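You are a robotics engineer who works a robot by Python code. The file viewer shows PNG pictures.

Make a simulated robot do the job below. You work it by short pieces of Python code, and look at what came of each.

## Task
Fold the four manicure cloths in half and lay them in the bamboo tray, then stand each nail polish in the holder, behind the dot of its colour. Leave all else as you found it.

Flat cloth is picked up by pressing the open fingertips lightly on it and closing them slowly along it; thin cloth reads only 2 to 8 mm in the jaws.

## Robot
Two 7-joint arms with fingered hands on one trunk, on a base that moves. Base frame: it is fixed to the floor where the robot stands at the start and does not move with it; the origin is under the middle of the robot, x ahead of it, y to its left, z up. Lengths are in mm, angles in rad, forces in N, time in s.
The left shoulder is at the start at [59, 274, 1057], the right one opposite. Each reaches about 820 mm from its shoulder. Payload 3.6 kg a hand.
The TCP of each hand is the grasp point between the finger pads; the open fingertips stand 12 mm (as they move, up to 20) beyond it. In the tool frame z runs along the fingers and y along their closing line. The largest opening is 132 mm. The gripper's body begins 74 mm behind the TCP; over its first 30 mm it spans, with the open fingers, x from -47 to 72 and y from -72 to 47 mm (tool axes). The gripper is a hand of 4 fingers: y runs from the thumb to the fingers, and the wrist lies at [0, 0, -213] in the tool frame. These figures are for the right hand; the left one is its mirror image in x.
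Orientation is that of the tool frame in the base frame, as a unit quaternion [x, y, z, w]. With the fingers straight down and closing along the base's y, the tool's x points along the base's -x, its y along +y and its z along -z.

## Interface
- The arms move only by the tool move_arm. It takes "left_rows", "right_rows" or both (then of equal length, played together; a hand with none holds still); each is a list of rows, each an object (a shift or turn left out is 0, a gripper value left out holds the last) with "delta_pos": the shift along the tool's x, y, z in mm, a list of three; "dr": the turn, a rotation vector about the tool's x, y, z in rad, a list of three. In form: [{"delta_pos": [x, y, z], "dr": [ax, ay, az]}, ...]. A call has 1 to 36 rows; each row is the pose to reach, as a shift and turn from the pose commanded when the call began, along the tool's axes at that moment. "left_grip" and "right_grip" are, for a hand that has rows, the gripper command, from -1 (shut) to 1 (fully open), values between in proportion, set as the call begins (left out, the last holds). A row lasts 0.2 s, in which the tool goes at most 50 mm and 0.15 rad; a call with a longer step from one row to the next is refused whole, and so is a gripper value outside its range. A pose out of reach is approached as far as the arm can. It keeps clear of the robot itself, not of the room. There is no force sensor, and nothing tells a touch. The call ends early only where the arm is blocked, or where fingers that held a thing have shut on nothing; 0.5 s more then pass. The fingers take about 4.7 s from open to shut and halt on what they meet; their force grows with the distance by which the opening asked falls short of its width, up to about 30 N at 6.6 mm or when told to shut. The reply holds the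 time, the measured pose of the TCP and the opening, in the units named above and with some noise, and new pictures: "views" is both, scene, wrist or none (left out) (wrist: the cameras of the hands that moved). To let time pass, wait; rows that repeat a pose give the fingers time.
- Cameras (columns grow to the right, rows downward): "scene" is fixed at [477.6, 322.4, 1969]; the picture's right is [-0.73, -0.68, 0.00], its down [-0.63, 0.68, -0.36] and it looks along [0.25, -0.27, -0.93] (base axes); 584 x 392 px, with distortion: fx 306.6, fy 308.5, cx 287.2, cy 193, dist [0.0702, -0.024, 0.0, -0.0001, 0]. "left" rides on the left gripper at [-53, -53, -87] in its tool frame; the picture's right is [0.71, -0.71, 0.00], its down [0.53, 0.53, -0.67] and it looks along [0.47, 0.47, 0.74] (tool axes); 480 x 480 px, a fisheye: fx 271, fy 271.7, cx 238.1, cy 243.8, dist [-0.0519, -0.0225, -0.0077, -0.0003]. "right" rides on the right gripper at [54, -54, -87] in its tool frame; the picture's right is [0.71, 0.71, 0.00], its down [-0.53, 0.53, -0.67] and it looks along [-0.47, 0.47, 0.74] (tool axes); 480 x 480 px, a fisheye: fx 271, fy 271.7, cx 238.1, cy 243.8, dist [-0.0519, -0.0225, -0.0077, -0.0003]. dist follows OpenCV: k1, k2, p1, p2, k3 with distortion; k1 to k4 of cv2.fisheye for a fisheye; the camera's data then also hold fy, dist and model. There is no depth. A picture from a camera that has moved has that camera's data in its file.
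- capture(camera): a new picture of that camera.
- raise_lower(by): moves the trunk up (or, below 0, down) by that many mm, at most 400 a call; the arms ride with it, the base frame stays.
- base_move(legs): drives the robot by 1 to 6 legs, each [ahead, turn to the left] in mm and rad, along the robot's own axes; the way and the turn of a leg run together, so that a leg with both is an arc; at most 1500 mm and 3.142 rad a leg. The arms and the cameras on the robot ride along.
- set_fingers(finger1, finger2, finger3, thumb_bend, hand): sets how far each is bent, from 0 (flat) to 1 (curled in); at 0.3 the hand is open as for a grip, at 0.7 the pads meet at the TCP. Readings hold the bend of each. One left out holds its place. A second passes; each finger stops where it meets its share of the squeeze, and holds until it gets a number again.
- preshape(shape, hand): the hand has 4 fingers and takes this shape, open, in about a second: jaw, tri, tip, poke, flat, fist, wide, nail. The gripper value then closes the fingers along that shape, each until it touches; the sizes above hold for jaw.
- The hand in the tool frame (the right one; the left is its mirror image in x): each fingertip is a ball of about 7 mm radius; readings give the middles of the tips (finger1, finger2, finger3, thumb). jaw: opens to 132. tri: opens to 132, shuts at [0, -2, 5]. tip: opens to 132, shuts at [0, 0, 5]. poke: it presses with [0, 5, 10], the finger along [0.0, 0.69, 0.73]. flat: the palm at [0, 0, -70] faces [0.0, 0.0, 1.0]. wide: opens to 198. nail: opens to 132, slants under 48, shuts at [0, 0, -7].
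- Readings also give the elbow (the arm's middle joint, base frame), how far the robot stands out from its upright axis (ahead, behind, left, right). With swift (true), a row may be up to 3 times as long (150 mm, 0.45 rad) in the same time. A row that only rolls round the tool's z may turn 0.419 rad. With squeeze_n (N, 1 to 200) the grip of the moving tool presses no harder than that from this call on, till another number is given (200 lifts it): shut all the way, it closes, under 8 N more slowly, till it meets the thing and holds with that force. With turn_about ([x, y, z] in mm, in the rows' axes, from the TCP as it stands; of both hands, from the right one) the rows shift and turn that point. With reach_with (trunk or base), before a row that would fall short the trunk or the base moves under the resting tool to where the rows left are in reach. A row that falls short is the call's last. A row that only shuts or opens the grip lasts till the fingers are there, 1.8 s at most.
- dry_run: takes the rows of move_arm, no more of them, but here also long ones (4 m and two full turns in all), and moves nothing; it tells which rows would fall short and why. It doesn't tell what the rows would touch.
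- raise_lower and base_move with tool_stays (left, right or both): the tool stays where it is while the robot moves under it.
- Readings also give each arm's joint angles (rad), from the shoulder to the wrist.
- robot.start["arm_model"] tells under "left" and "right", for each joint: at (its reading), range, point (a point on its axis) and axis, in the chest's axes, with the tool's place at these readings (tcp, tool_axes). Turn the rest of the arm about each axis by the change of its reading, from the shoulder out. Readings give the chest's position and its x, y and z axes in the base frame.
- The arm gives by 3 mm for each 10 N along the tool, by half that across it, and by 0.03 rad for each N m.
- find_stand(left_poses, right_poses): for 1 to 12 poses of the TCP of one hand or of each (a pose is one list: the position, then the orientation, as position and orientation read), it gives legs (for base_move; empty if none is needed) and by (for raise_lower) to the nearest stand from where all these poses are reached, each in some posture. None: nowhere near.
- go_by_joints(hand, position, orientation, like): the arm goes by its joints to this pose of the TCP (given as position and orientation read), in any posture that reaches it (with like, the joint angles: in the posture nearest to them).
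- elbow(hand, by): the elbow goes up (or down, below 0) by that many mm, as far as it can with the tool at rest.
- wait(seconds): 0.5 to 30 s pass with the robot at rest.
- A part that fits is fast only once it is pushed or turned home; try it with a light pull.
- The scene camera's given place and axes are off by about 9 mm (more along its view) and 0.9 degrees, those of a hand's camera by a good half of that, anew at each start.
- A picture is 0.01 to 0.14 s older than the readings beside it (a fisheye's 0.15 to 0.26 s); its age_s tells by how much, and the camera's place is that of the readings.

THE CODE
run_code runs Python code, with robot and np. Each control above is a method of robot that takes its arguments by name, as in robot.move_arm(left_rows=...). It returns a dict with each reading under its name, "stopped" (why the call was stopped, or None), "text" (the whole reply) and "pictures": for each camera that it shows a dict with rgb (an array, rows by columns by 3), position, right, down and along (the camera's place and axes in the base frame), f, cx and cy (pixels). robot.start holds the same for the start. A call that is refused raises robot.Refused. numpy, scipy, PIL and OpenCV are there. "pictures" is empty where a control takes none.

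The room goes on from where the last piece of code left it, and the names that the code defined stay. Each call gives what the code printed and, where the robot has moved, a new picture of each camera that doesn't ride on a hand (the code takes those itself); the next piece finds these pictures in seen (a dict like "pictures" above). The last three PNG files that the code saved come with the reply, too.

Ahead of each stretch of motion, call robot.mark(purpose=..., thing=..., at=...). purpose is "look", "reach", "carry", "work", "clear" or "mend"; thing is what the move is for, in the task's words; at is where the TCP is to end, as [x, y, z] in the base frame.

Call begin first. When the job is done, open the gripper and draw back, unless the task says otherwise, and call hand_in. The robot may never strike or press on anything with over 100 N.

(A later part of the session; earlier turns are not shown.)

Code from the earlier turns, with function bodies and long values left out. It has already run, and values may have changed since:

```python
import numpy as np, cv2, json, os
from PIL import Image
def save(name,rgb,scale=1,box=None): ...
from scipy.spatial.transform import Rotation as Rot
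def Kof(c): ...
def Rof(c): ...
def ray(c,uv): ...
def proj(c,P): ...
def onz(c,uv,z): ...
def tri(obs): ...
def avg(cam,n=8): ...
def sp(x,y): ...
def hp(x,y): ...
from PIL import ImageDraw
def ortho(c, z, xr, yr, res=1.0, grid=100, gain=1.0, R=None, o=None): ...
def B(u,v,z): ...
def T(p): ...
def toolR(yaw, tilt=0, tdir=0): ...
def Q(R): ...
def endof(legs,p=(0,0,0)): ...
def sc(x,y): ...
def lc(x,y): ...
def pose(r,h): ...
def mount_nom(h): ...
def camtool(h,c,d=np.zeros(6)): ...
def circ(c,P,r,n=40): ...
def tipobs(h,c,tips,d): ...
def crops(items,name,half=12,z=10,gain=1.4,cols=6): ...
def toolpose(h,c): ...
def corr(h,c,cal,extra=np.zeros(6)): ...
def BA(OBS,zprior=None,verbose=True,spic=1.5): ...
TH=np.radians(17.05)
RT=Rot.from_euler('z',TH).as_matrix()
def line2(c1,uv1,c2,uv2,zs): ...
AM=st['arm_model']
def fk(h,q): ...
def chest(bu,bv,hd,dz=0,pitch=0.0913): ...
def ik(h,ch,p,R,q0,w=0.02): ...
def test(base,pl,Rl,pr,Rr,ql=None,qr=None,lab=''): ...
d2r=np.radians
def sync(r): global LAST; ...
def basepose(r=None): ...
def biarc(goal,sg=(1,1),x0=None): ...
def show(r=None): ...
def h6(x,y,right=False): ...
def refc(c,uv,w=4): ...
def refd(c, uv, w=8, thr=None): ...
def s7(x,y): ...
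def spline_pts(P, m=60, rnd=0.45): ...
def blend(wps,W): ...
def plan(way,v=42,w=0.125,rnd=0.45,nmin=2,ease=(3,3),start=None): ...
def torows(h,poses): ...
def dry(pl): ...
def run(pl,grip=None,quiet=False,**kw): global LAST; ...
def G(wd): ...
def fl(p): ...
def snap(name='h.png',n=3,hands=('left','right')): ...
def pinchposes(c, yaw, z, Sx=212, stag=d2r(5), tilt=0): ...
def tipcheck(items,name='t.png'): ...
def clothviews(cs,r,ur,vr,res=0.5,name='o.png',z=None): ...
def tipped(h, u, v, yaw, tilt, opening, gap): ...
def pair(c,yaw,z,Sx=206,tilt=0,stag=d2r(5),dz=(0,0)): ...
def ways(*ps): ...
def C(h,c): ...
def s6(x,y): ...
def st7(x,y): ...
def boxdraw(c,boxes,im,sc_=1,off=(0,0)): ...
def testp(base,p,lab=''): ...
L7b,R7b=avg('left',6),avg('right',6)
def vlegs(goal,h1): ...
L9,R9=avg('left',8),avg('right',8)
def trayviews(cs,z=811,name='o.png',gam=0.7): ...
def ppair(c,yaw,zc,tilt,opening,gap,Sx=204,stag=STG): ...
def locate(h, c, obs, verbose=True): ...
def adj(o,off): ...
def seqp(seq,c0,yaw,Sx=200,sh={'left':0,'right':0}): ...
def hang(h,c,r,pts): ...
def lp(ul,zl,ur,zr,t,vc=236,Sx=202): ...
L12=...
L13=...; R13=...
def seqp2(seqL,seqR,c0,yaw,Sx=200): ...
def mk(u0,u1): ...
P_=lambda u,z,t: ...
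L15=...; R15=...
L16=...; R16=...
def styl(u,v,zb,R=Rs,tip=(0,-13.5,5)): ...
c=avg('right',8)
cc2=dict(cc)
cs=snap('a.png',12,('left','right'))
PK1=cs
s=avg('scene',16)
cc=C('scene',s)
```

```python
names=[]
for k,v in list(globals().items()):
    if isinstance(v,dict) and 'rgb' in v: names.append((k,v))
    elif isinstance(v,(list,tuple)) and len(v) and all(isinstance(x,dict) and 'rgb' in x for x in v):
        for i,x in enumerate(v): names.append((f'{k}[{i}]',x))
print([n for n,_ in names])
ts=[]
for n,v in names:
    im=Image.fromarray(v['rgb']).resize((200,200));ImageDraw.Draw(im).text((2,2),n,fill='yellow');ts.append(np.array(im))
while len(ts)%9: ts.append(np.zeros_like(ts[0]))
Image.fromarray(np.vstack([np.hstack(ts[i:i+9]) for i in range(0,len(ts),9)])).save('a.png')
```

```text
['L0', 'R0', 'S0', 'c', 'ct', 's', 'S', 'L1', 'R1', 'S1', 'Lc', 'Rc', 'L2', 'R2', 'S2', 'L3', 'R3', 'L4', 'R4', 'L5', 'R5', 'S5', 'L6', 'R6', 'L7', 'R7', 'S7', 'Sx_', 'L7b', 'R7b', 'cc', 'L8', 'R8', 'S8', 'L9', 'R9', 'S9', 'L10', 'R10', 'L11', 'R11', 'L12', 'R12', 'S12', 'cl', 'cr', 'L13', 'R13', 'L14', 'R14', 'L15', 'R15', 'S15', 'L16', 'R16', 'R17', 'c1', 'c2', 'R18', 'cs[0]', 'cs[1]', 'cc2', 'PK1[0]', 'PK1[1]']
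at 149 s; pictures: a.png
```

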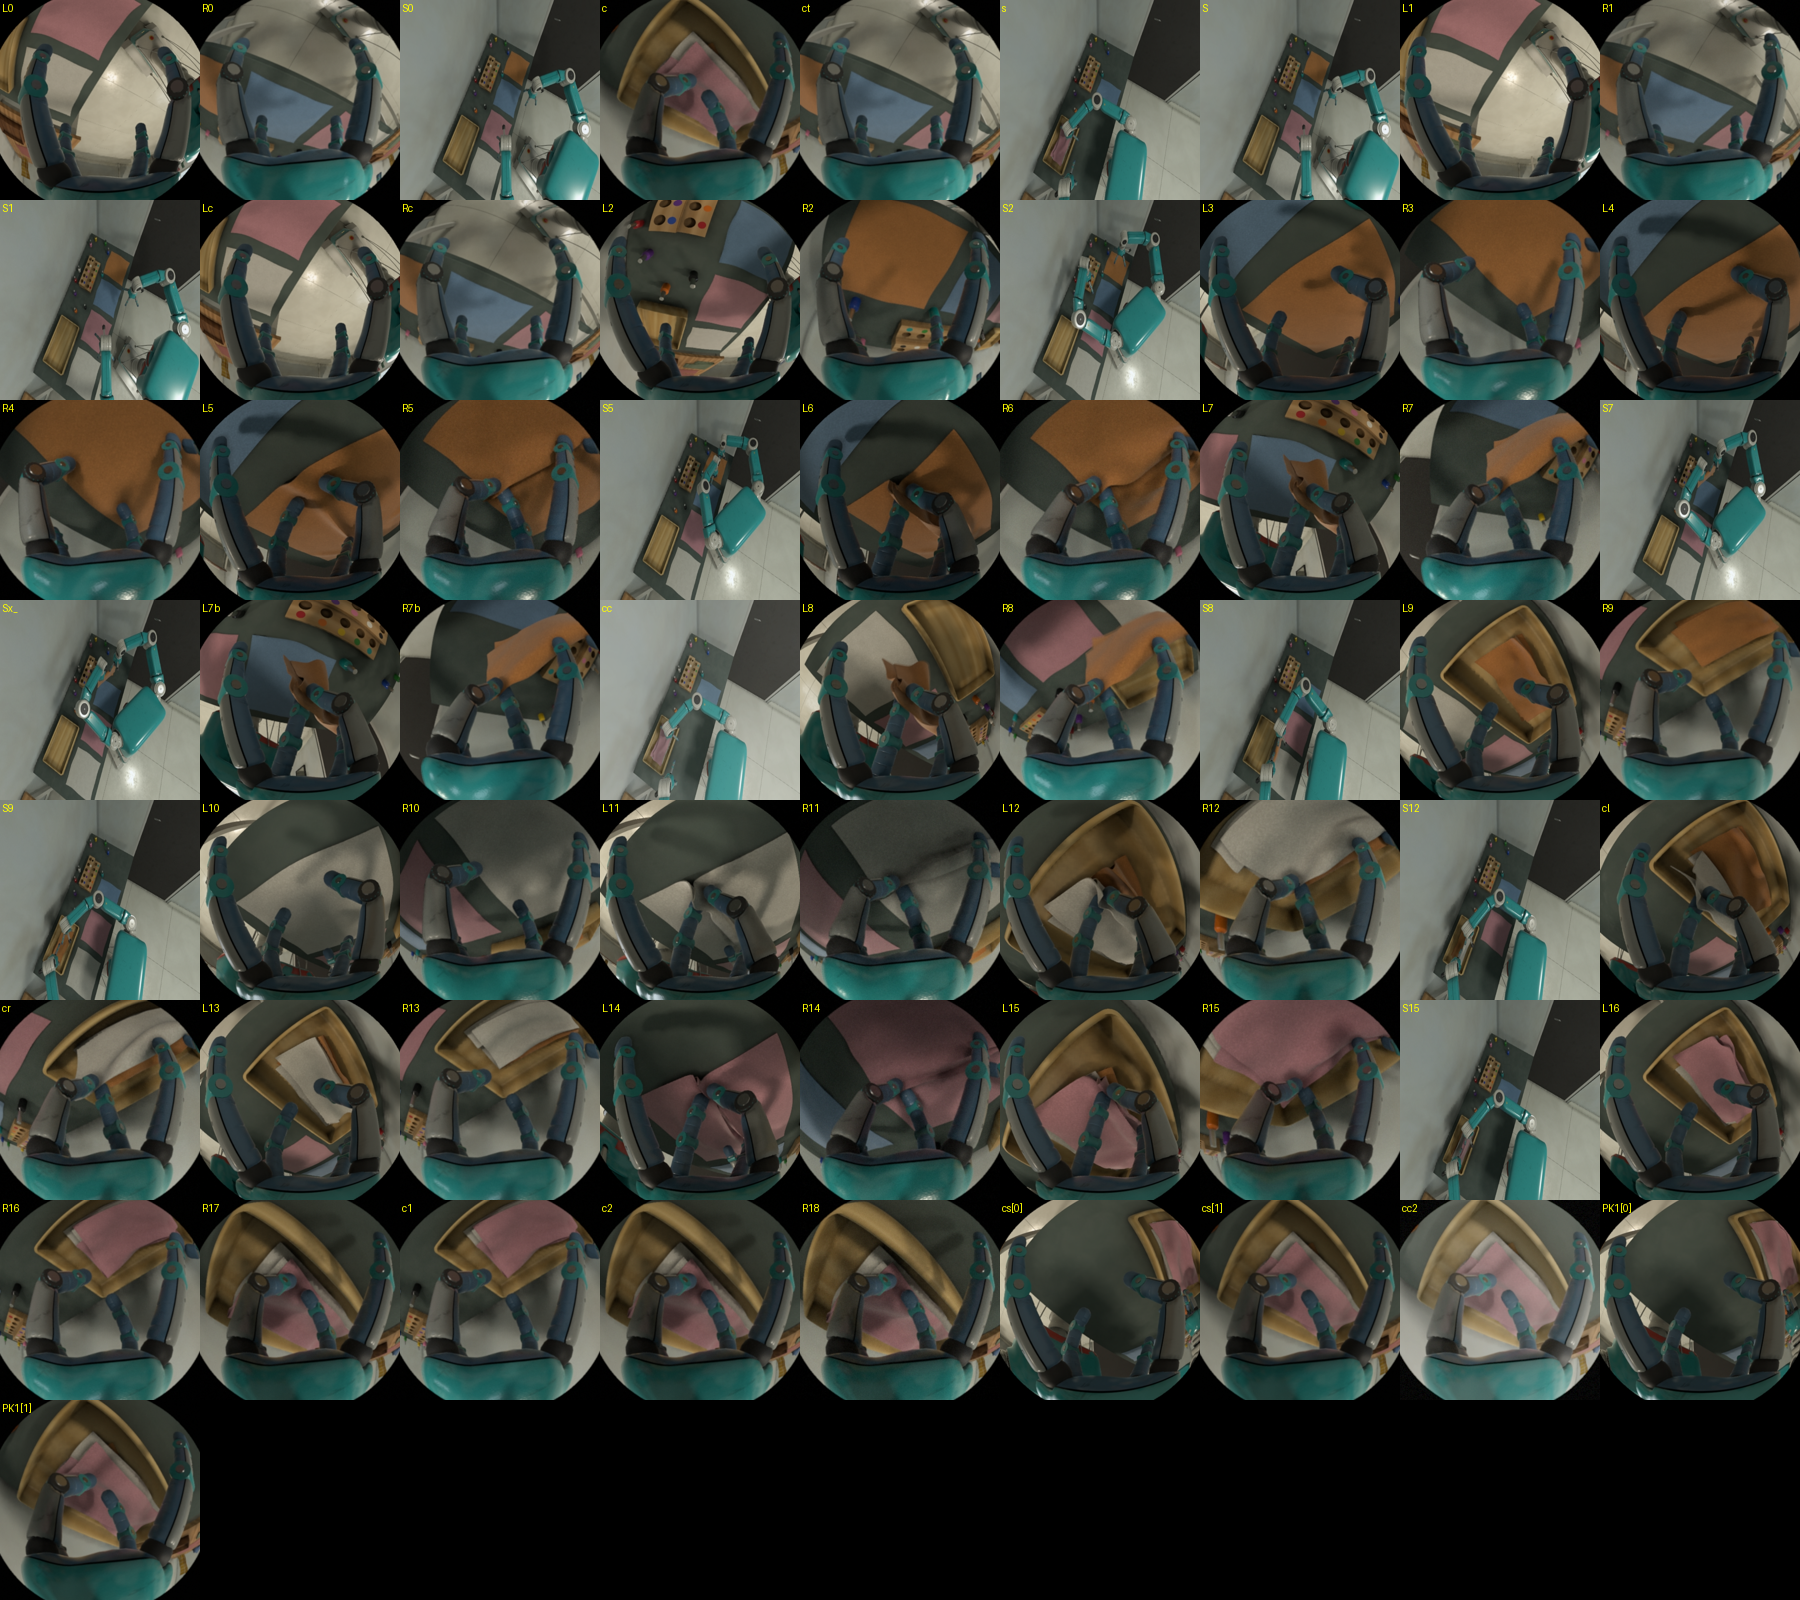

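```python
def cropbig(c,box,k=4,gam=0.7):
    im=Image.fromarray(((c['rgb']/255.)**gam*255).astype(np.uint8)).crop(box);return np.array(im.resize((im.width*k,im.height*k),Image.LANCZOS))
a=np.hstack([cropbig(L7b,(160,110,360,330)),cropbig(R7b,(180,50,380,270))])
b=np.hstack([cropbig(L16,(160,60,360,280)),cropbig(R16,(130,10,330,230))])
Image.fromarray(np.vstack([a,b])).save('a.png')
a=np.hstack([cropbig(L15,(160,110,360,330)),cropbig(R15,(0,30,200,250))])
b=np.hstack([cropbig(L12,(160,110,360,330)),cropbig(L13,(160,60,360,280))])
Image.fromarray(np.vstack([a,b])).save('b.png')
trayviews([('left',L16),('right',R16)],z=815)
```

```text
at 149 s; pictures: a.png, b.png, o.png
```

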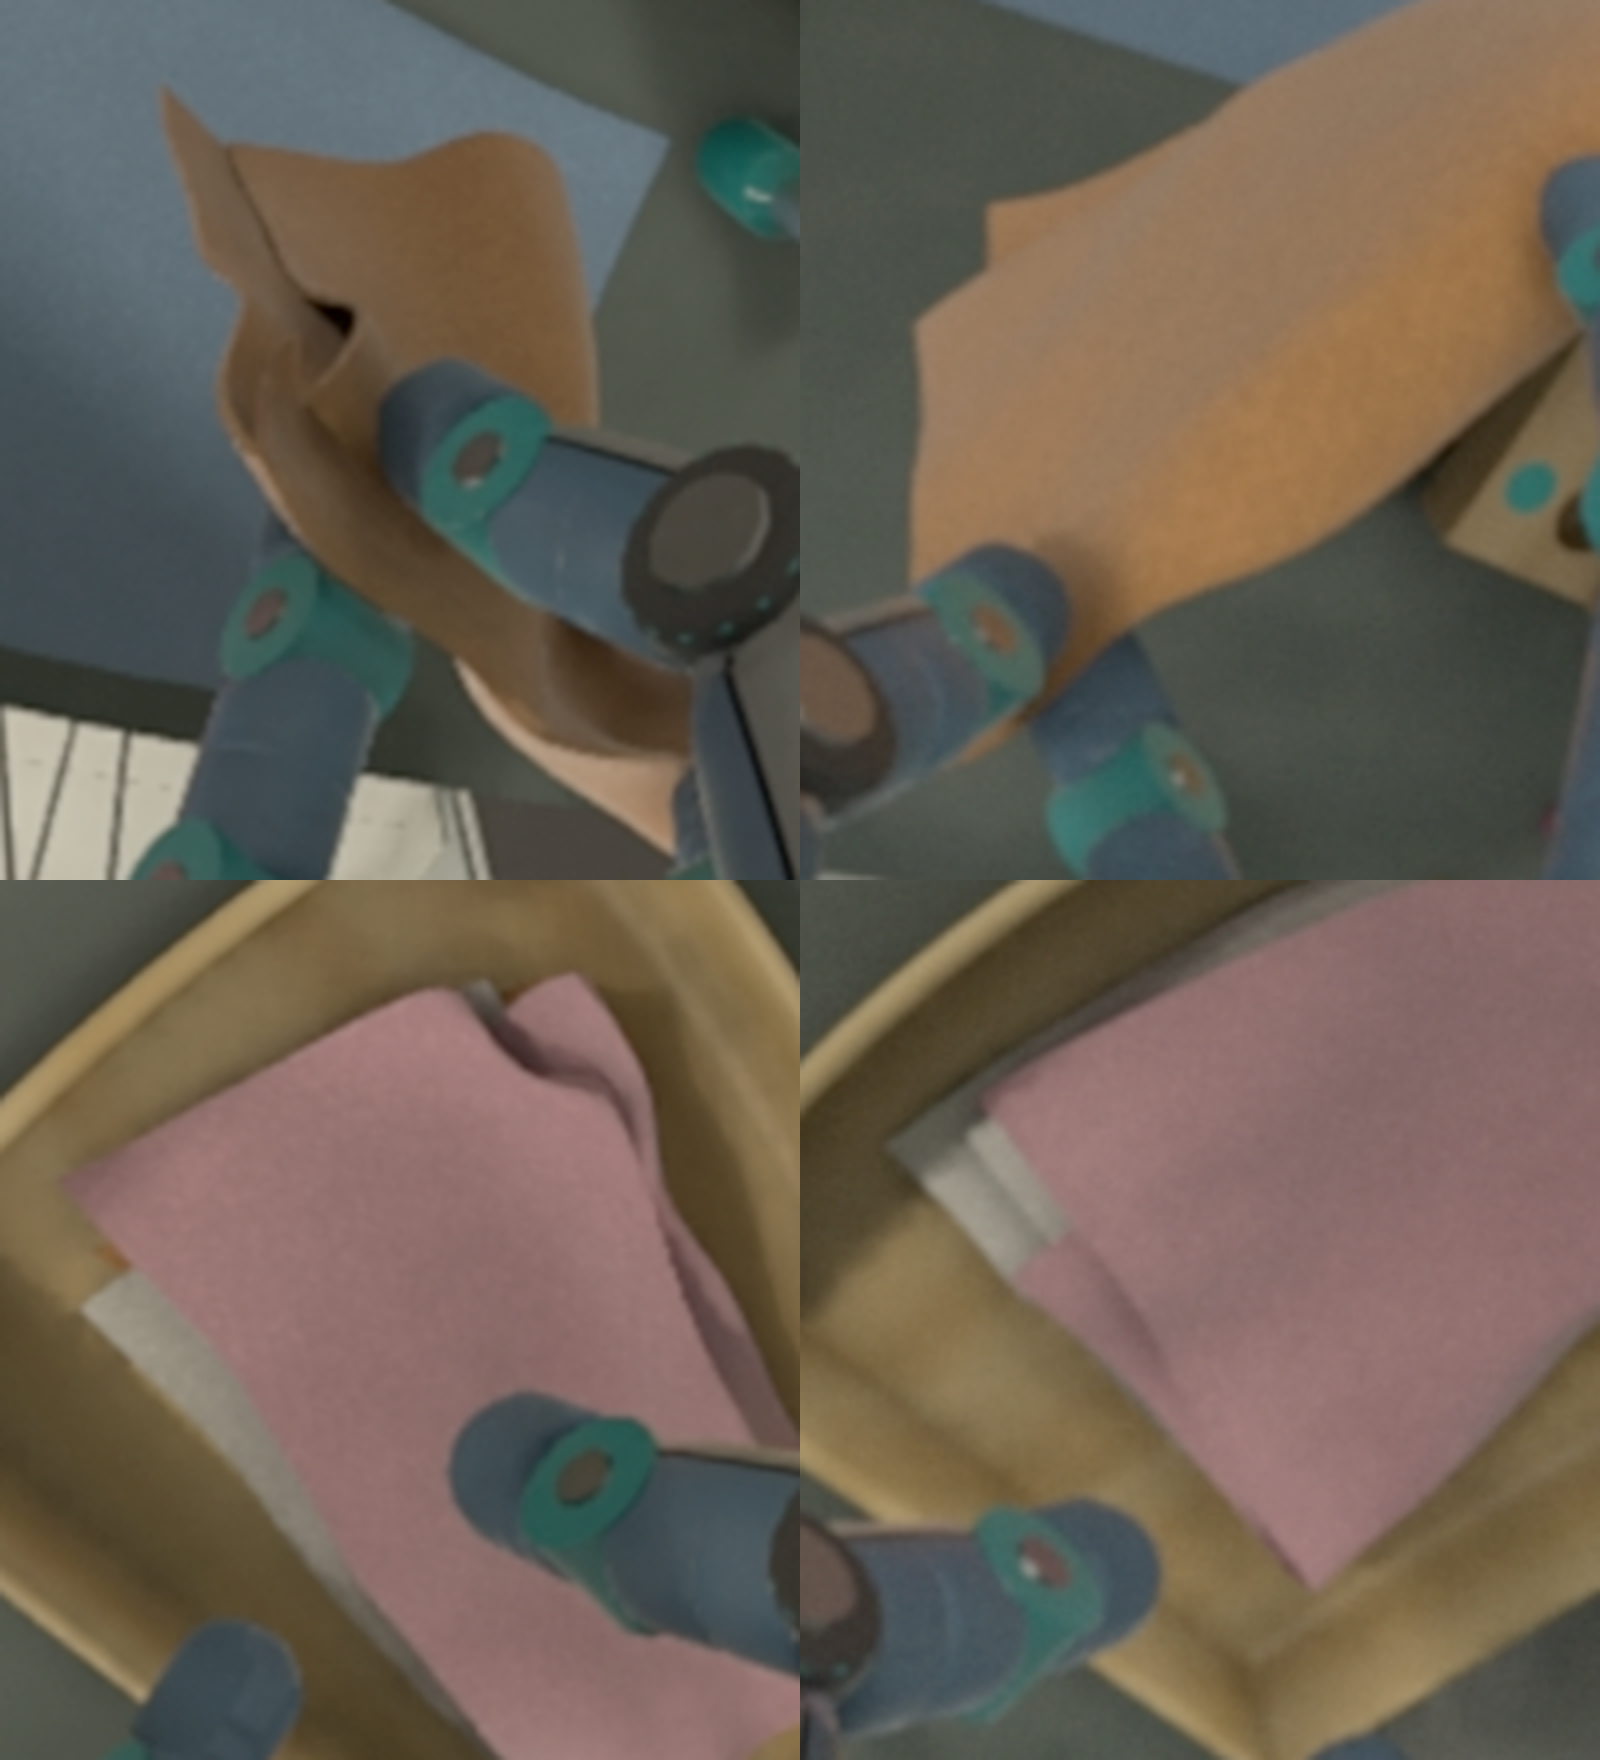

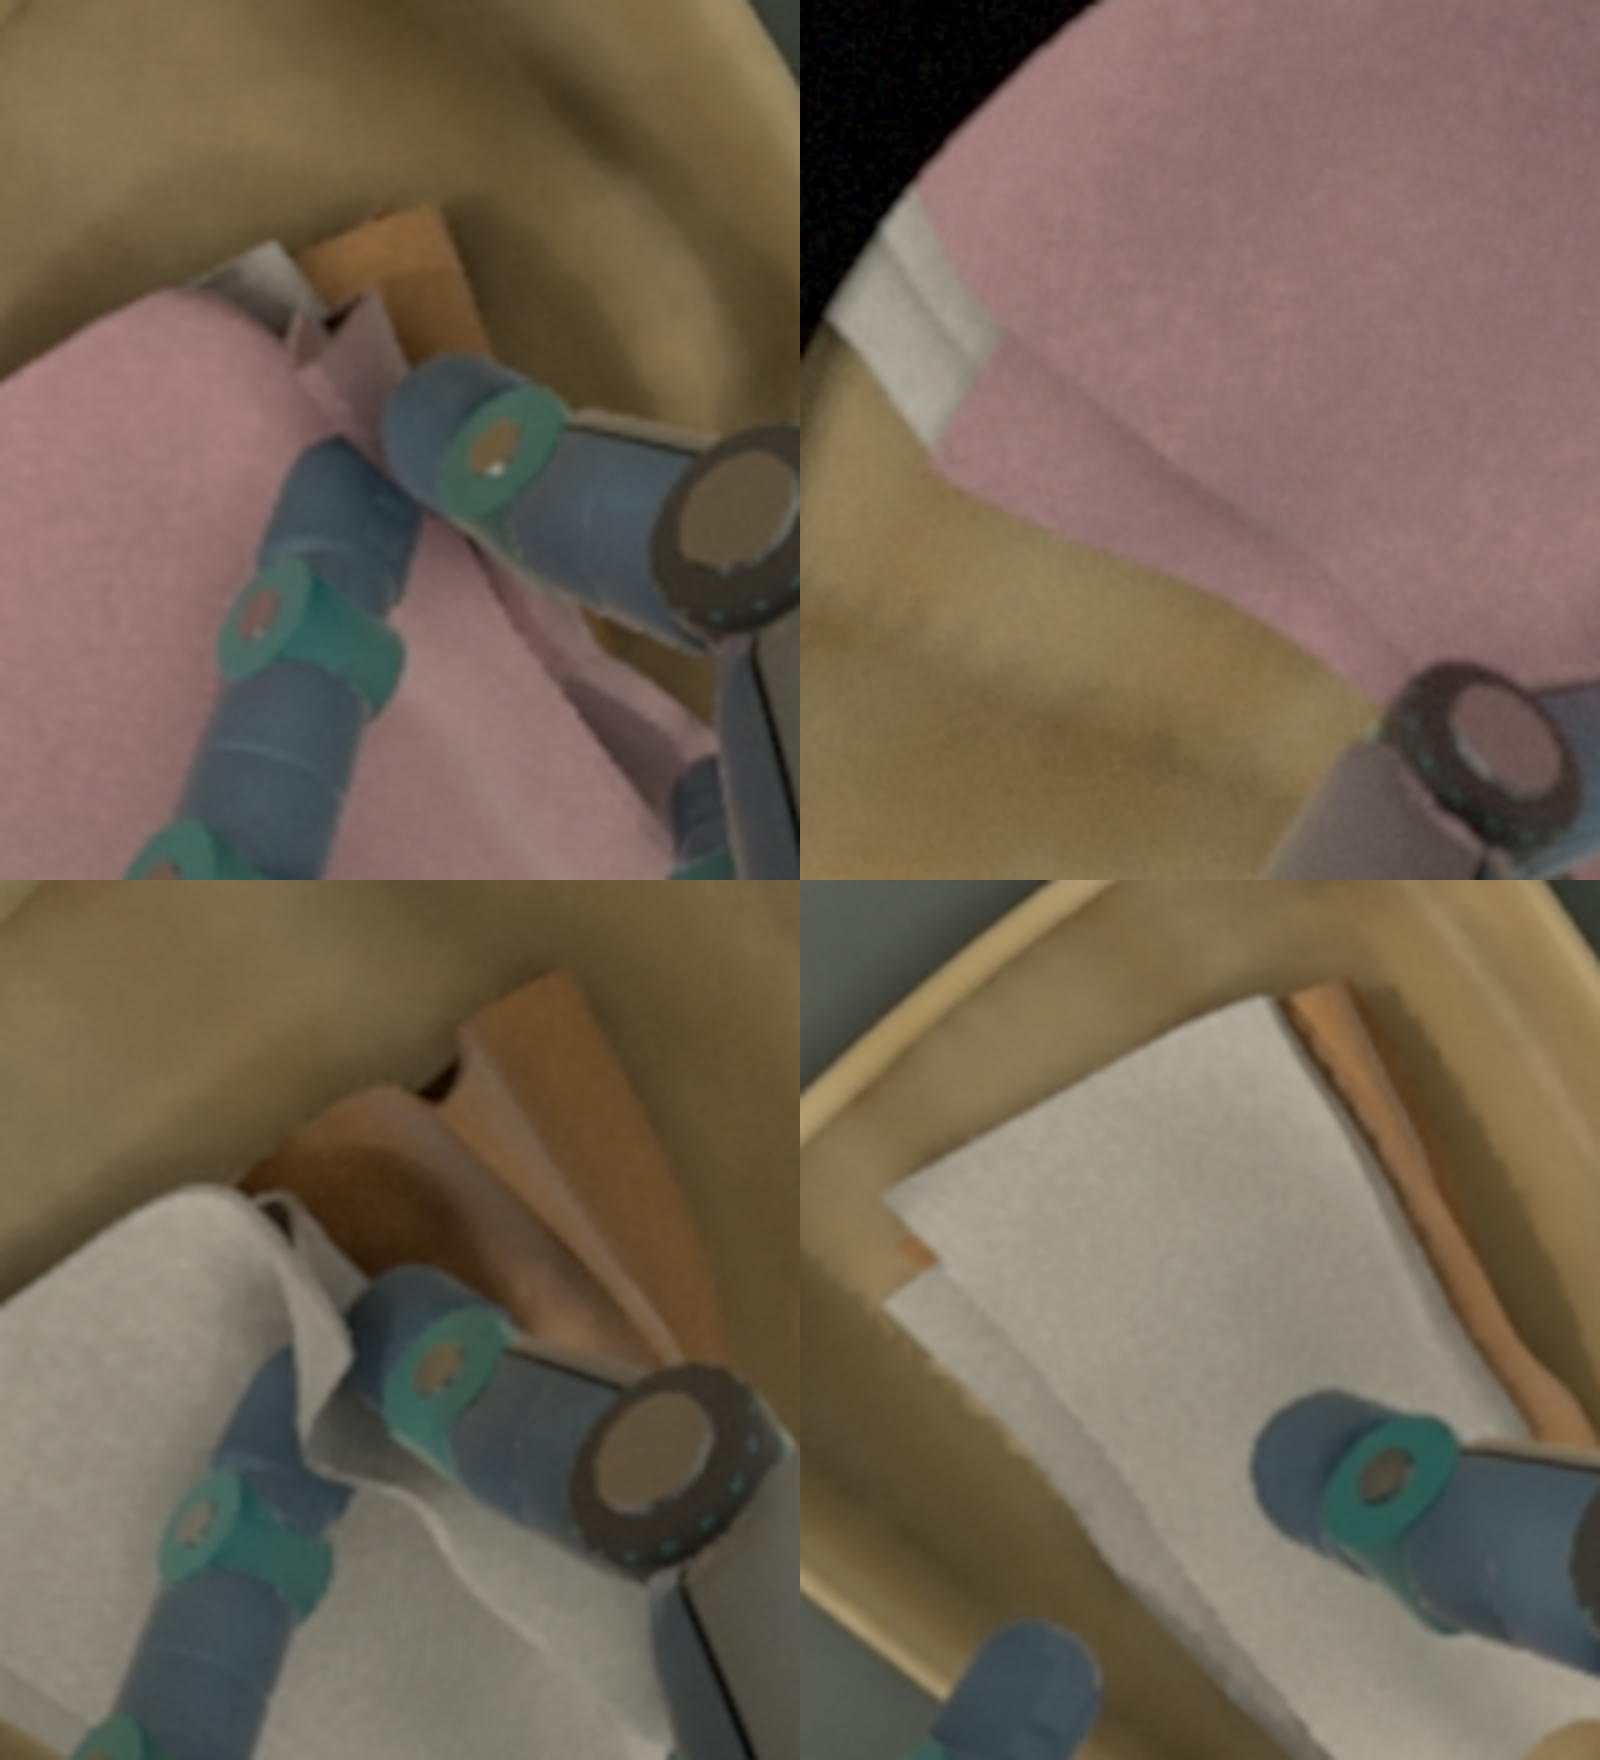

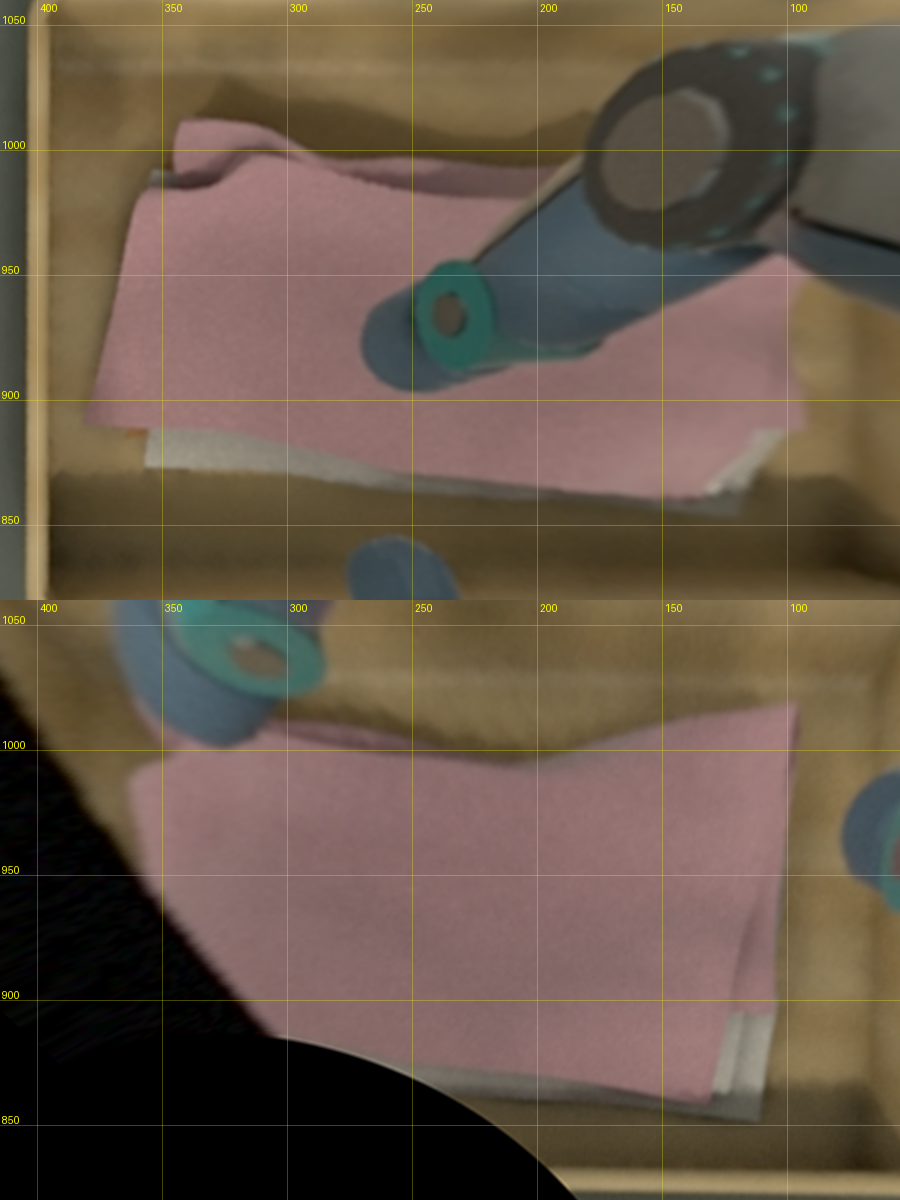

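```python
def ontool(h,c,uv,axis,val):
    cc=C(h,c);p0,R0=toolpose(h,c)
    o=R0.T@(cc['position']-p0);d=R0.T@ray(cc,uv)[0];t=(val-o[axis])/d[axis];return o+t*d
c=PK1[1]
for nm,xy in[('knuckle',(295,392)),('k rim a',(231,395)),('k rim b',(270,350)),('k rim c',(330,400)),('k rim d',(305,445)),('dip',(408,381)),('tipc',(432,385)),('base',(200,700))]:
    print(nm,[ontool('right',c,hp(*xy),0,x) for x in(0,8,11)])
for nm,xy in[('f3 knuckle',(868,331)),('f3 dip',(862,207))]:
    print(nm,[ontool('right',c,hp(*xy),1,x) for x in(0,-8,-11)])
c=R16
Image.fromarray(np.hstack([cropbig(R13,(100,0,400,240),3),cropbig(R9,(100,0,400,240),3)])).save('a.png')
trayviews([('left',L13),('right',R13)],z=813)
```

```text
knuckle [array([ -0. , -37.9, -23.2]), array([  8. , -39.6, -34.2]), array([ 11. , -40.3, -38.4])]
k rim a [array([  0. , -46.1, -32.3]), array([  8. , -46.4, -41.8]), array([ 11. , -46.5, -45.4])]
k rim b [array([  0. , -44.8, -18.2]), array([  8. , -45.3, -30.1]), array([ 11. , -45.5, -34.6])]
k rim c [array([  0. , -32.2, -19.4]), array([  8. , -34.8, -31.1]), array([ 11. , -35.8, -35.5])]
k rim d [array([  0. , -33.3, -31.9]), array([  8. , -35.8, -41.5]), array([ 11. , -36.7, -45.1])]
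dip [array([  0. , -18.6,   1.9]), array([  8. , -23.5, -13.4]), array([ 11. , -25.4, -19.1])]
tipc [array([  0. , -12.6,   7.2]), array([  8. , -18.6,  -9. ]), array([ 11. , -20.8, -15. ])]
base [array([  0. , -35.9, -71.5]), array([  8. , -37.9, -74.4]), array([ 11. , -38.7, -75.5])]
f3 knuckle [array([ 69.3,   0. , -39. ]), array([ 65.7,  -8. , -47.3]), array([ 64.3, -11. , -50.4])]
f3 dip [array([ 90.6,   0. , -15.2]), array([ 83.4,  -8. , -27.5]), array([ 80.7, -11. , -32.1])]
at 149 s; pictures: a.png, o.png
```

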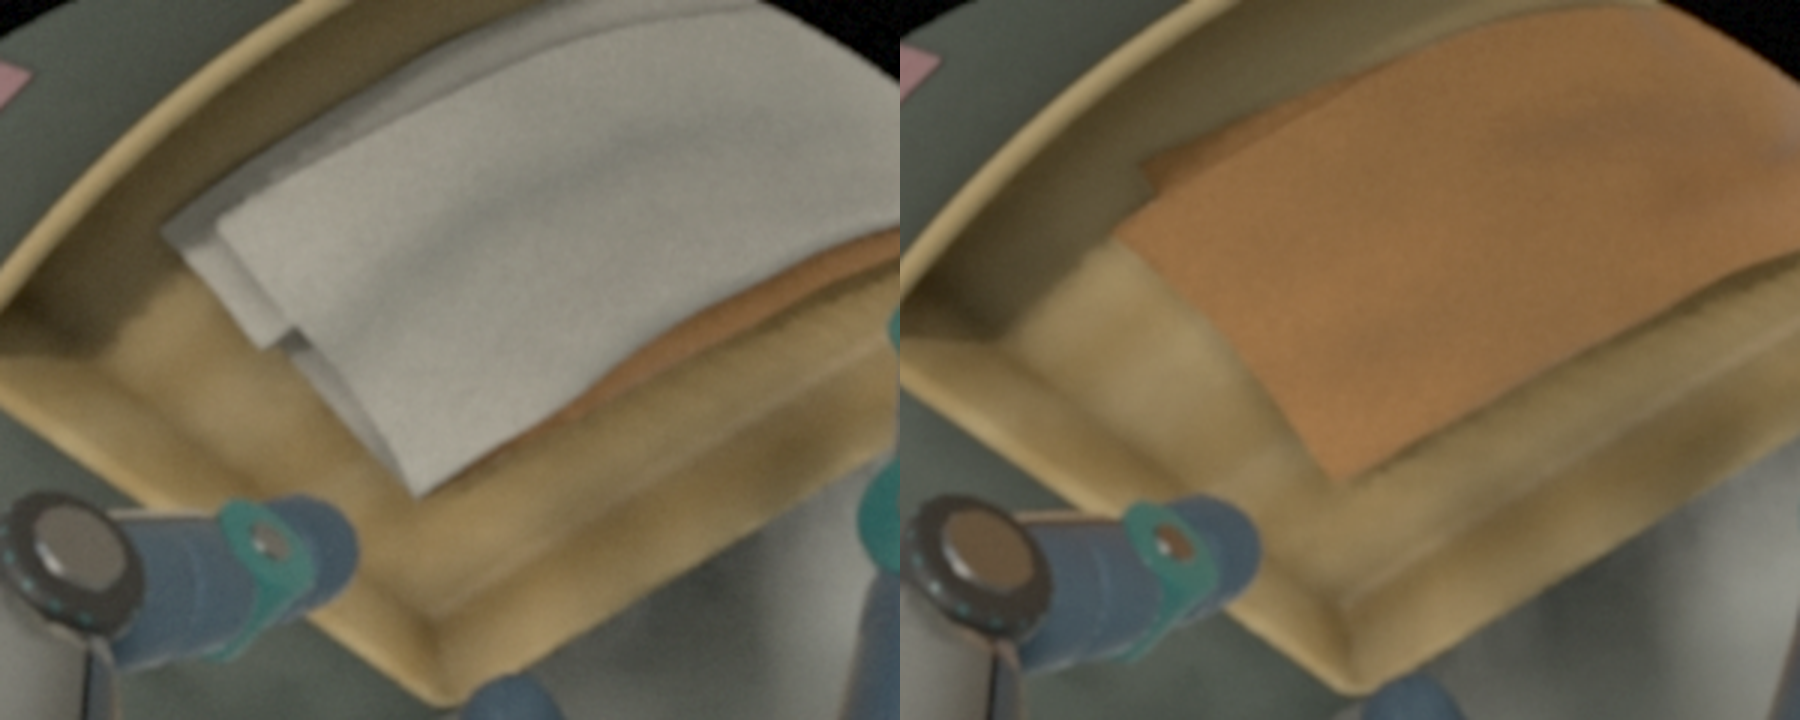

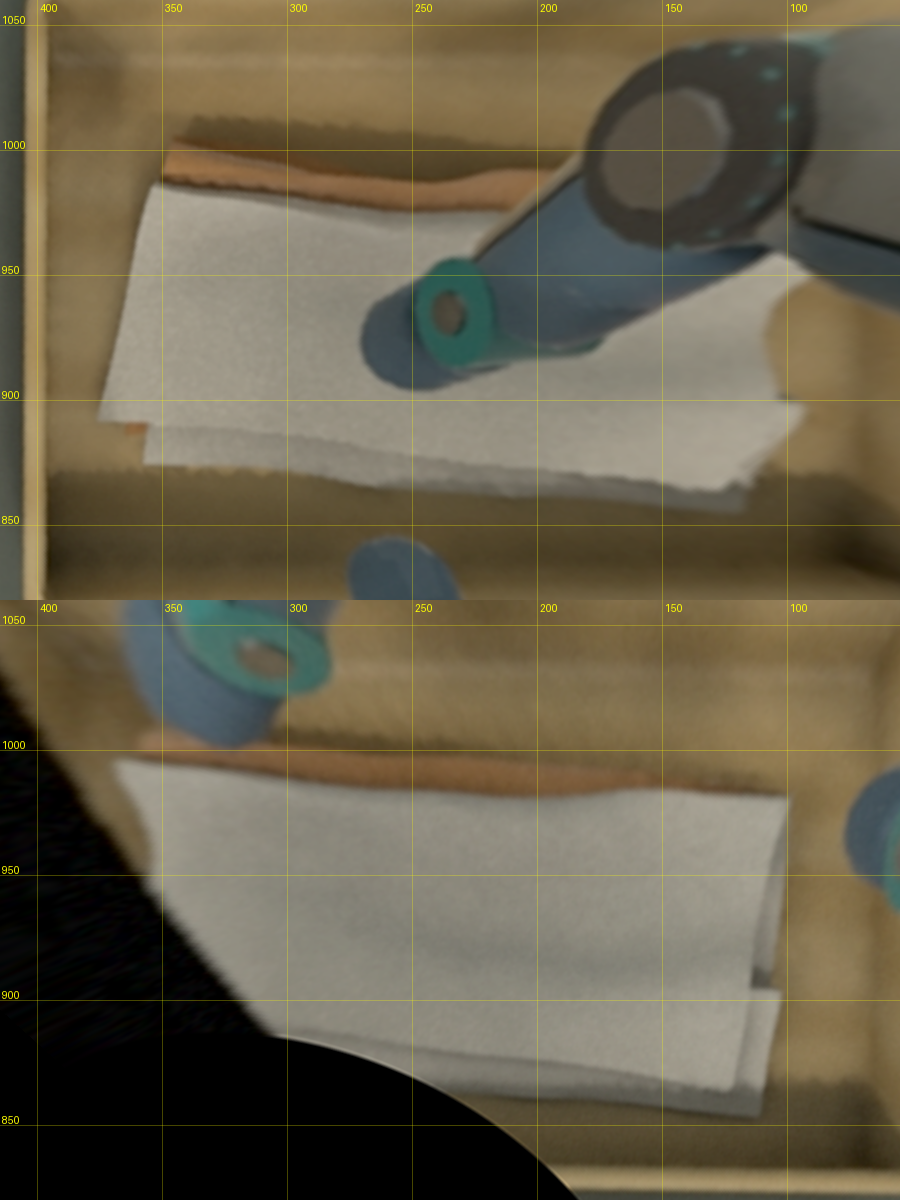

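```python
def HP(h,u,v,z,tilt=0,stag=5,roll=0,yaw=0):
    # pair-style pose: tilt forward (deg); roll>0 leans the fingers toward +v
    R=toolR(TH+d2r(yaw+stag)+(np.pi if h=='left' else 0),d2r(tilt),TH+d2r(yaw))
    R=Rot.from_rotvec(B(np.cos(d2r(yaw)),np.sin(d2r(yaw)),0)*d2r(roll)).as_matrix()@R
    return (B(u,v,z),R)
print(T(HP('right',0,0,0,0,0,8)[1][:,2]))
bs=(337,146.5,d2r(4.5))
for lab,L,R_ in [('hover',(975,338,905,15),(972,122,900,13,5,6)),('pinch',(998,338,842,15),(992,122,835,8,5,6)),('lift',(900,338,1000,15),(900,122,1000,15)),
  ('over',(700,310,1000,5),(700,94,1000,5)),('table0',(620,300,950,0),(620,84,950,0)),('table1',(765,300,825,0),(765,84,825,0)),('edge',(640,295,815,3),(640,90,815,3)),
  ('high',(700,300,1090,10),(700,95,1090,10)),('high2',(880,335,1075,20),(880,135,1075,20)),('turn',(1015,335,940,22),(1015,135,940,22)),('end',(890,335,835,5),(890,135,835,5))]:
    testp(bs,{'left':HP('left',*L),'right':HP('right',*R_)},lab)
print(AM['left']['range'],AM['right']['range'])
```

```text
[-0.   0.1 -1. ]
hover (337, 146.5, np.float64(0.07853981633974483)) L [1.83, 0.61, -1.57, 1.0, -1.4, 1.3, 0.77] 0.0 [ 674.3  491.  1120.2] R [1.75, 0.5, -1.34, 0.99, 1.59, -1.39, 0.87] 0.0 [ 729.4 -113.3 1092.5]
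pinch (337, 146.5, np.float64(0.07853981633974483)) L [1.73, 0.5, -1.59, 0.82, -1.42, 1.22, 0.68] 0.0 [ 685.2  466.5 1078. ] R [1.68, 0.33, -1.35, 0.65, 1.63, -1.36, 0.65] 0.0 [ 727.7  -69.2 1052.4]
lift (337, 146.5, np.float64(0.07853981633974483)) L [2.0, 0.83, -1.52, 1.37, -1.33, 1.43, 0.96] 0.0 [ 636.6  538.  1184.4] R [1.94, 0.62, -1.32, 1.29, 1.65, -1.59, 1.08] 0.0 [ 712.6 -131.5 1160.7]
over (337, 146.5, np.float64(0.07853981633974483)) L [2.12, 1.05, -1.45, 2.05, -1.1, 1.47, 1.42] 0.0 [ 588.3  584.  1220. ] R [1.98, 0.83, -1.2, 1.99, 1.96, -1.63, 1.61] 0.0 [ 693.2 -194.  1186.1]
table0 (337, 146.5, np.float64(0.07853981633974483)) L [2.09, 1.04, -1.46, 2.32, -1.08, 1.34, 1.65] 0.0 [ 592.9  583.7 1214.1] R [1.93, 0.82, -1.21, 2.26, 1.99, -1.5, 1.85] 0.0 [ 699.5 -194.1 1171.9]
table1 (337, 146.5, np.float64(0.07853981633974483)) L [1.81, 0.82, -1.65, 1.84, -1.38, 1.24, 1.34] 0.0 [ 652.6  551.8 1126.1] R [1.65, 0.76, -1.42, 1.87, 1.64, -1.42, 1.43] 0.0 [ 721.7 -199.  1080.3]
edge (337, 146.5, np.float64(0.07853981633974483)) L [1.87, 0.86, -1.7, 2.35, -1.58, 1.15, 1.85] 0.0 [ 643.2  559.1 1145.4] R [1.7, 0.69, -1.47, 2.3, 1.52, -1.38, 1.95] 0.0 [ 725.5 -175.6 1089.8]
high (337, 146.5, np.float64(0.07853981633974483)) L [2.27, 1.04, -1.38, 1.9, -1.01, 1.61, 1.38] 0.0 [ 567.8  569.8 1255.6] R [2.14, 0.84, -1.13, 1.85, 2.05, -1.76, 1.56] 0.0 [ 669.2 -186.1 1231.3]
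high2 (337, 146.5, np.float64(0.07853981633974483)) L [2.12, 0.89, -1.48, 1.42, -1.32, 1.5, 0.99] 0.0 [ 614.1  543.3 1219. ] R [2.08, 0.62, -1.29, 1.28, 1.67, -1.67, 1.11] 0.0 [ 695.2 -121.3 1201. ]
turn (337, 146.5, np.float64(0.07853981633974483)) L [1.86, 0.54, -1.55, 0.82, -1.44, 1.26, 0.69] 0.0 [ 677.5  466.3 1125. ] R [1.86, 0.34, -1.39, 0.7, 1.5, -1.39, 0.75] 0.0 [ 719.4  -55.7 1109.4]
end (337, 146.5, np.float64(0.07853981633974483)) L [1.76, 0.72, -1.62, 1.36, -1.37, 1.28, 0.96] 0.0 [ 666.   530.3 1106. ] R [1.7, 0.5, -1.42, 1.25, 1.62, -1.44, 1.09] 0.0 [ 731.5 -117.  1072.7]
[[-1.15192, 2.96706], [-0.40143, 2.56563], [-2.56563, 2.56563], [0.03491, 2.51327], [-2.86234, 2.86234], [-2.00713, 2.00713], [-3.00197, 3.00197]] [[-1.15192, 2.96706], [-0.40143, 2.56563], [-2.56563, 2.56563], [0.03491, 2.51327], [-2.86234, 2.86234], [-2.00713, 2.00713], [-3.00197, 3.00197]]
at 149 s; pictures: none, as the robot has not moved
```

```python
robot.mark(purpose='mend',thing='pink manicure cloth',at=fl(B(972,122,905)))
pl=plan({'left':[HP('left',830,348,955,10,8),HP('left',937,335,910,15,8)],'right':[HP('right',900,132,912,12,55,4),HP('right',934,119,905,13,8,5)]})
if dry(pl):
    r=run(pl,grip=G(40))
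    r=robot.base_move(legs=[[38,0.0]]);sync(r);show()
    cs=snap('a.png',10);cs=snap('a.png',10);PK2=cs
```

```text
dry 14 ok
t 152.5 stopped None base [299.1 143.6   4.5] chest z 1030.8 0.0842
  left [936.1 335.8 909.9] cmd-meas [ 0.9 -0.8  0.1] z [0.255, 0.001, -0.967] yaw -171.8 w 40.3 bend [0.05, 0.58, 0.11, 0.58] tips [[-96.0, -0.4, -9.5], [0.4, 26.4, 4.8], [90.0, -0.1, -3.5], [0.9, -26.8, 4.6]] q [1.83, 0.62, -1.55, 1.01, -1.41, 1.32, 0.82] elb [ 635.6  490.1 1123.1]
  right [933.6 119.2 905.5] cmd-meas [ 0.4 -0.2 -0.5] z [0.226, 0.087, -0.97] yaw 7.0 w 39.4 bend [0.05, 0.58, 0.04, 0.58] tips [[95.9, -0.6, -9.8], [-0.6, 26.5, 4.6], [-97.1, 0.3, -10.1], [0.3, -27.2, 5.4]] q [1.78, 0.51, -1.37, 1.01, 1.61, -1.4, 0.83] elb [ 693.4 -116.3 1101. ]
  note: ["left joints allow a turn about the tool's z of: [3.84, -2.269]", "right joints allow a turn about the tool's z of: [2.094, -3.84]"]
t 153.8 stopped None base [339.1 144.4   4.4] chest z 1030.8 0.0834
  left [973.7 338.5 910.8] cmd-meas [0. 0. 0.] z [0.26, 0.0, -0.966] yaw -171.8 w 40.3 bend [0.05, 0.58, 0.11, 0.58] tips [[-96.0, -0.4, -9.5], [0.4, 26.4, 4.8], [90.0, -0.1, -3.5], [0.9, -26.8, 4.6]] q [1.83, 0.62, -1.55, 1.02, -1.41, 1.32, 0.82] elb [ 673.2  493.2 1122.9]
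  right [970.6 122.4 906.1] cmd-meas [0. 0. 0.] z [0.226, 0.087, -0.97] yaw 7.0 w 39.4 bend [0.05, 0.58, 0.04, 0.58] tips [[95.9, -0.6, -9.8], [-0.6, 26.5, 4.6], [-97.1, 0.3, -10.1], [0.3, -27.2, 5.4]] q [1.78, 0.51, -1.37, 1.01, 1.61, -1.4, 0.83] elb [ 731.2 -112.3 1100.9]
at 154 s; pictures: scene, a.png
```

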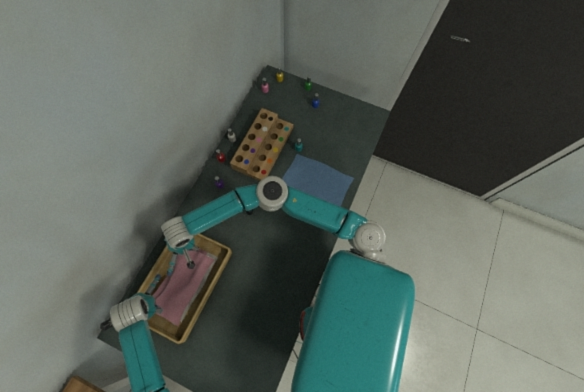

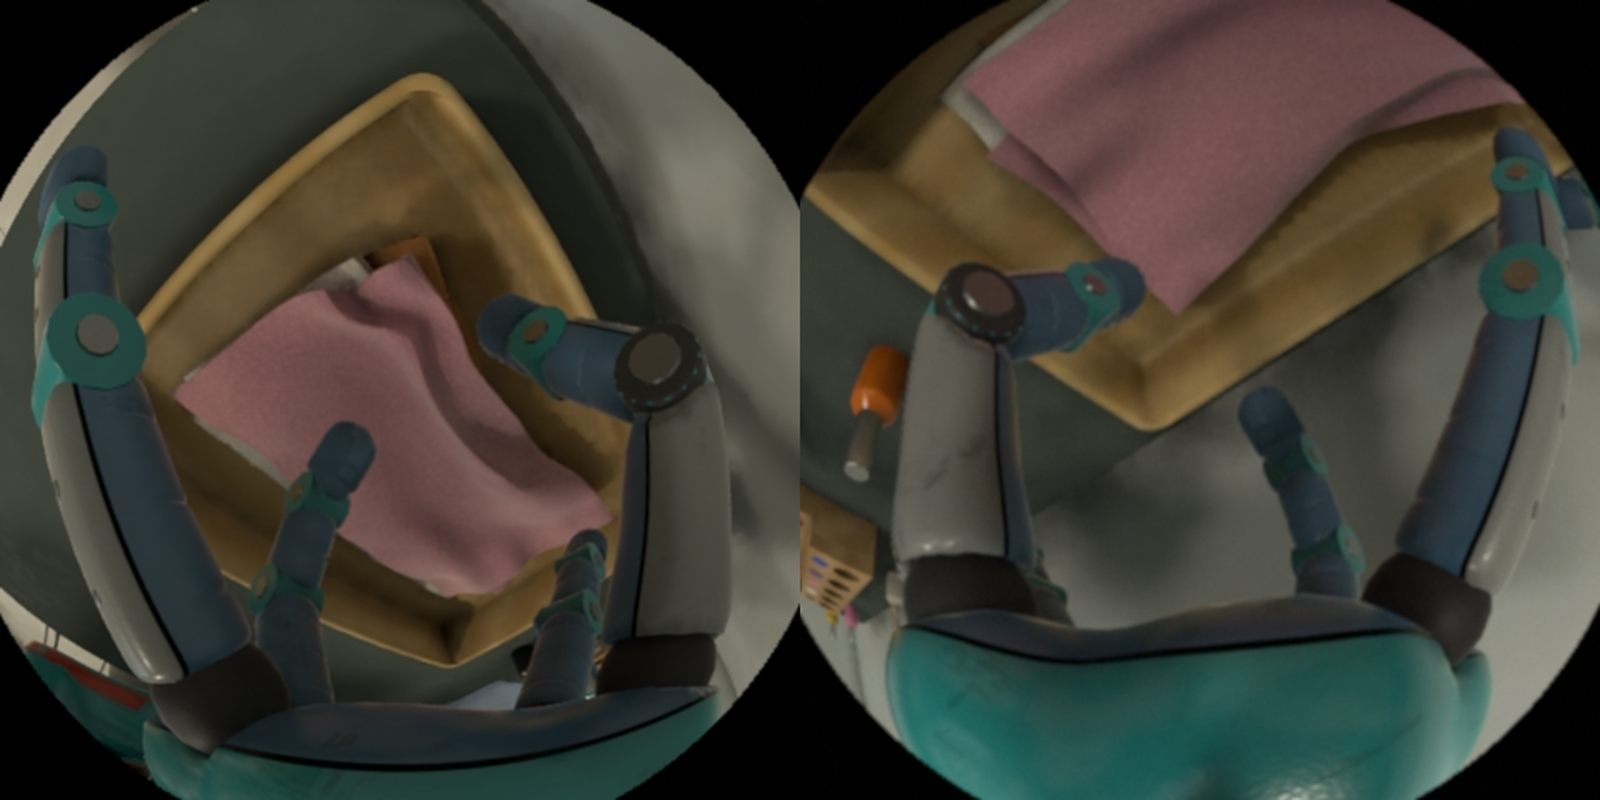

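```python
cl,cr=C('left',PK2[0]),C('right',PK2[1]);cl1,cr1=C('left',PK1[0]),C('right',PK1[1])
print('cams',T(cl['position']),T(cr['position']))
for nm,a,b in[('far right corner',(612,521),(1177,314)),('pink top near right',(447,594),(963,80))]:
    P,e=tri([(cl,h6(*a)),(cr,h6(*b,True))]);print(nm,T(P),np.round(e,1))
P,e=tri([(cr1,h6(1186,168,True)),(cr,h6(963,80,True))]);print('top corner RR',T(P),np.round(e,1))
P,e=tri([(cr1,h6(1083,230,True)),(cr,h6(989,155,True))]);print('bot corner RR',T(P),np.round(e,1))
P,e=tri([(cr1,h6(1172,127,True)),(cr,h6(943,99,True))]);print('white bot corner RR',T(P),np.round(e,1))
P,e=tri([(cl1,h6(598,95)),(cl,h6(175,398))]);print('pink top left LL',T(P),np.round(e,1))
P,e=tri([(cl1,h6(797,335)),(cr,h6(1177,314,True))]);print('far right L1R',T(P),np.round(e,1))
Image.fromarray(np.hstack([cropbig(PK2[0],(90,120,380,370),3),cropbig(PK2[1],(70,0,440,250),3)])).save('a.png')
trayviews([('left',PK2[0]),('right',PK2[1])],z=825)
```

```text
cams [990.5 399.6 998.9] [897.6 157.6 983.5]
far right corner [1004.1  106.9  836.6] [0.2 0.2]
pink top near right [868.3 115.6 812. ] [0.5 0.5]
top corner RR [870.3 116.3 817.9] [0.8 0.8]
bot corner RR [902.9 104.6 832.1] [0.5 0.5]
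white bot corner RR [866.7 103.6 807. ] [0.4 0.4]
pink top left LL [877.  366.1 819.6] [1.3 1.3]
far right L1R [997.4 113.5 853.8] [4.7 4.7]
at 154 s; pictures: a.png, o.png
```

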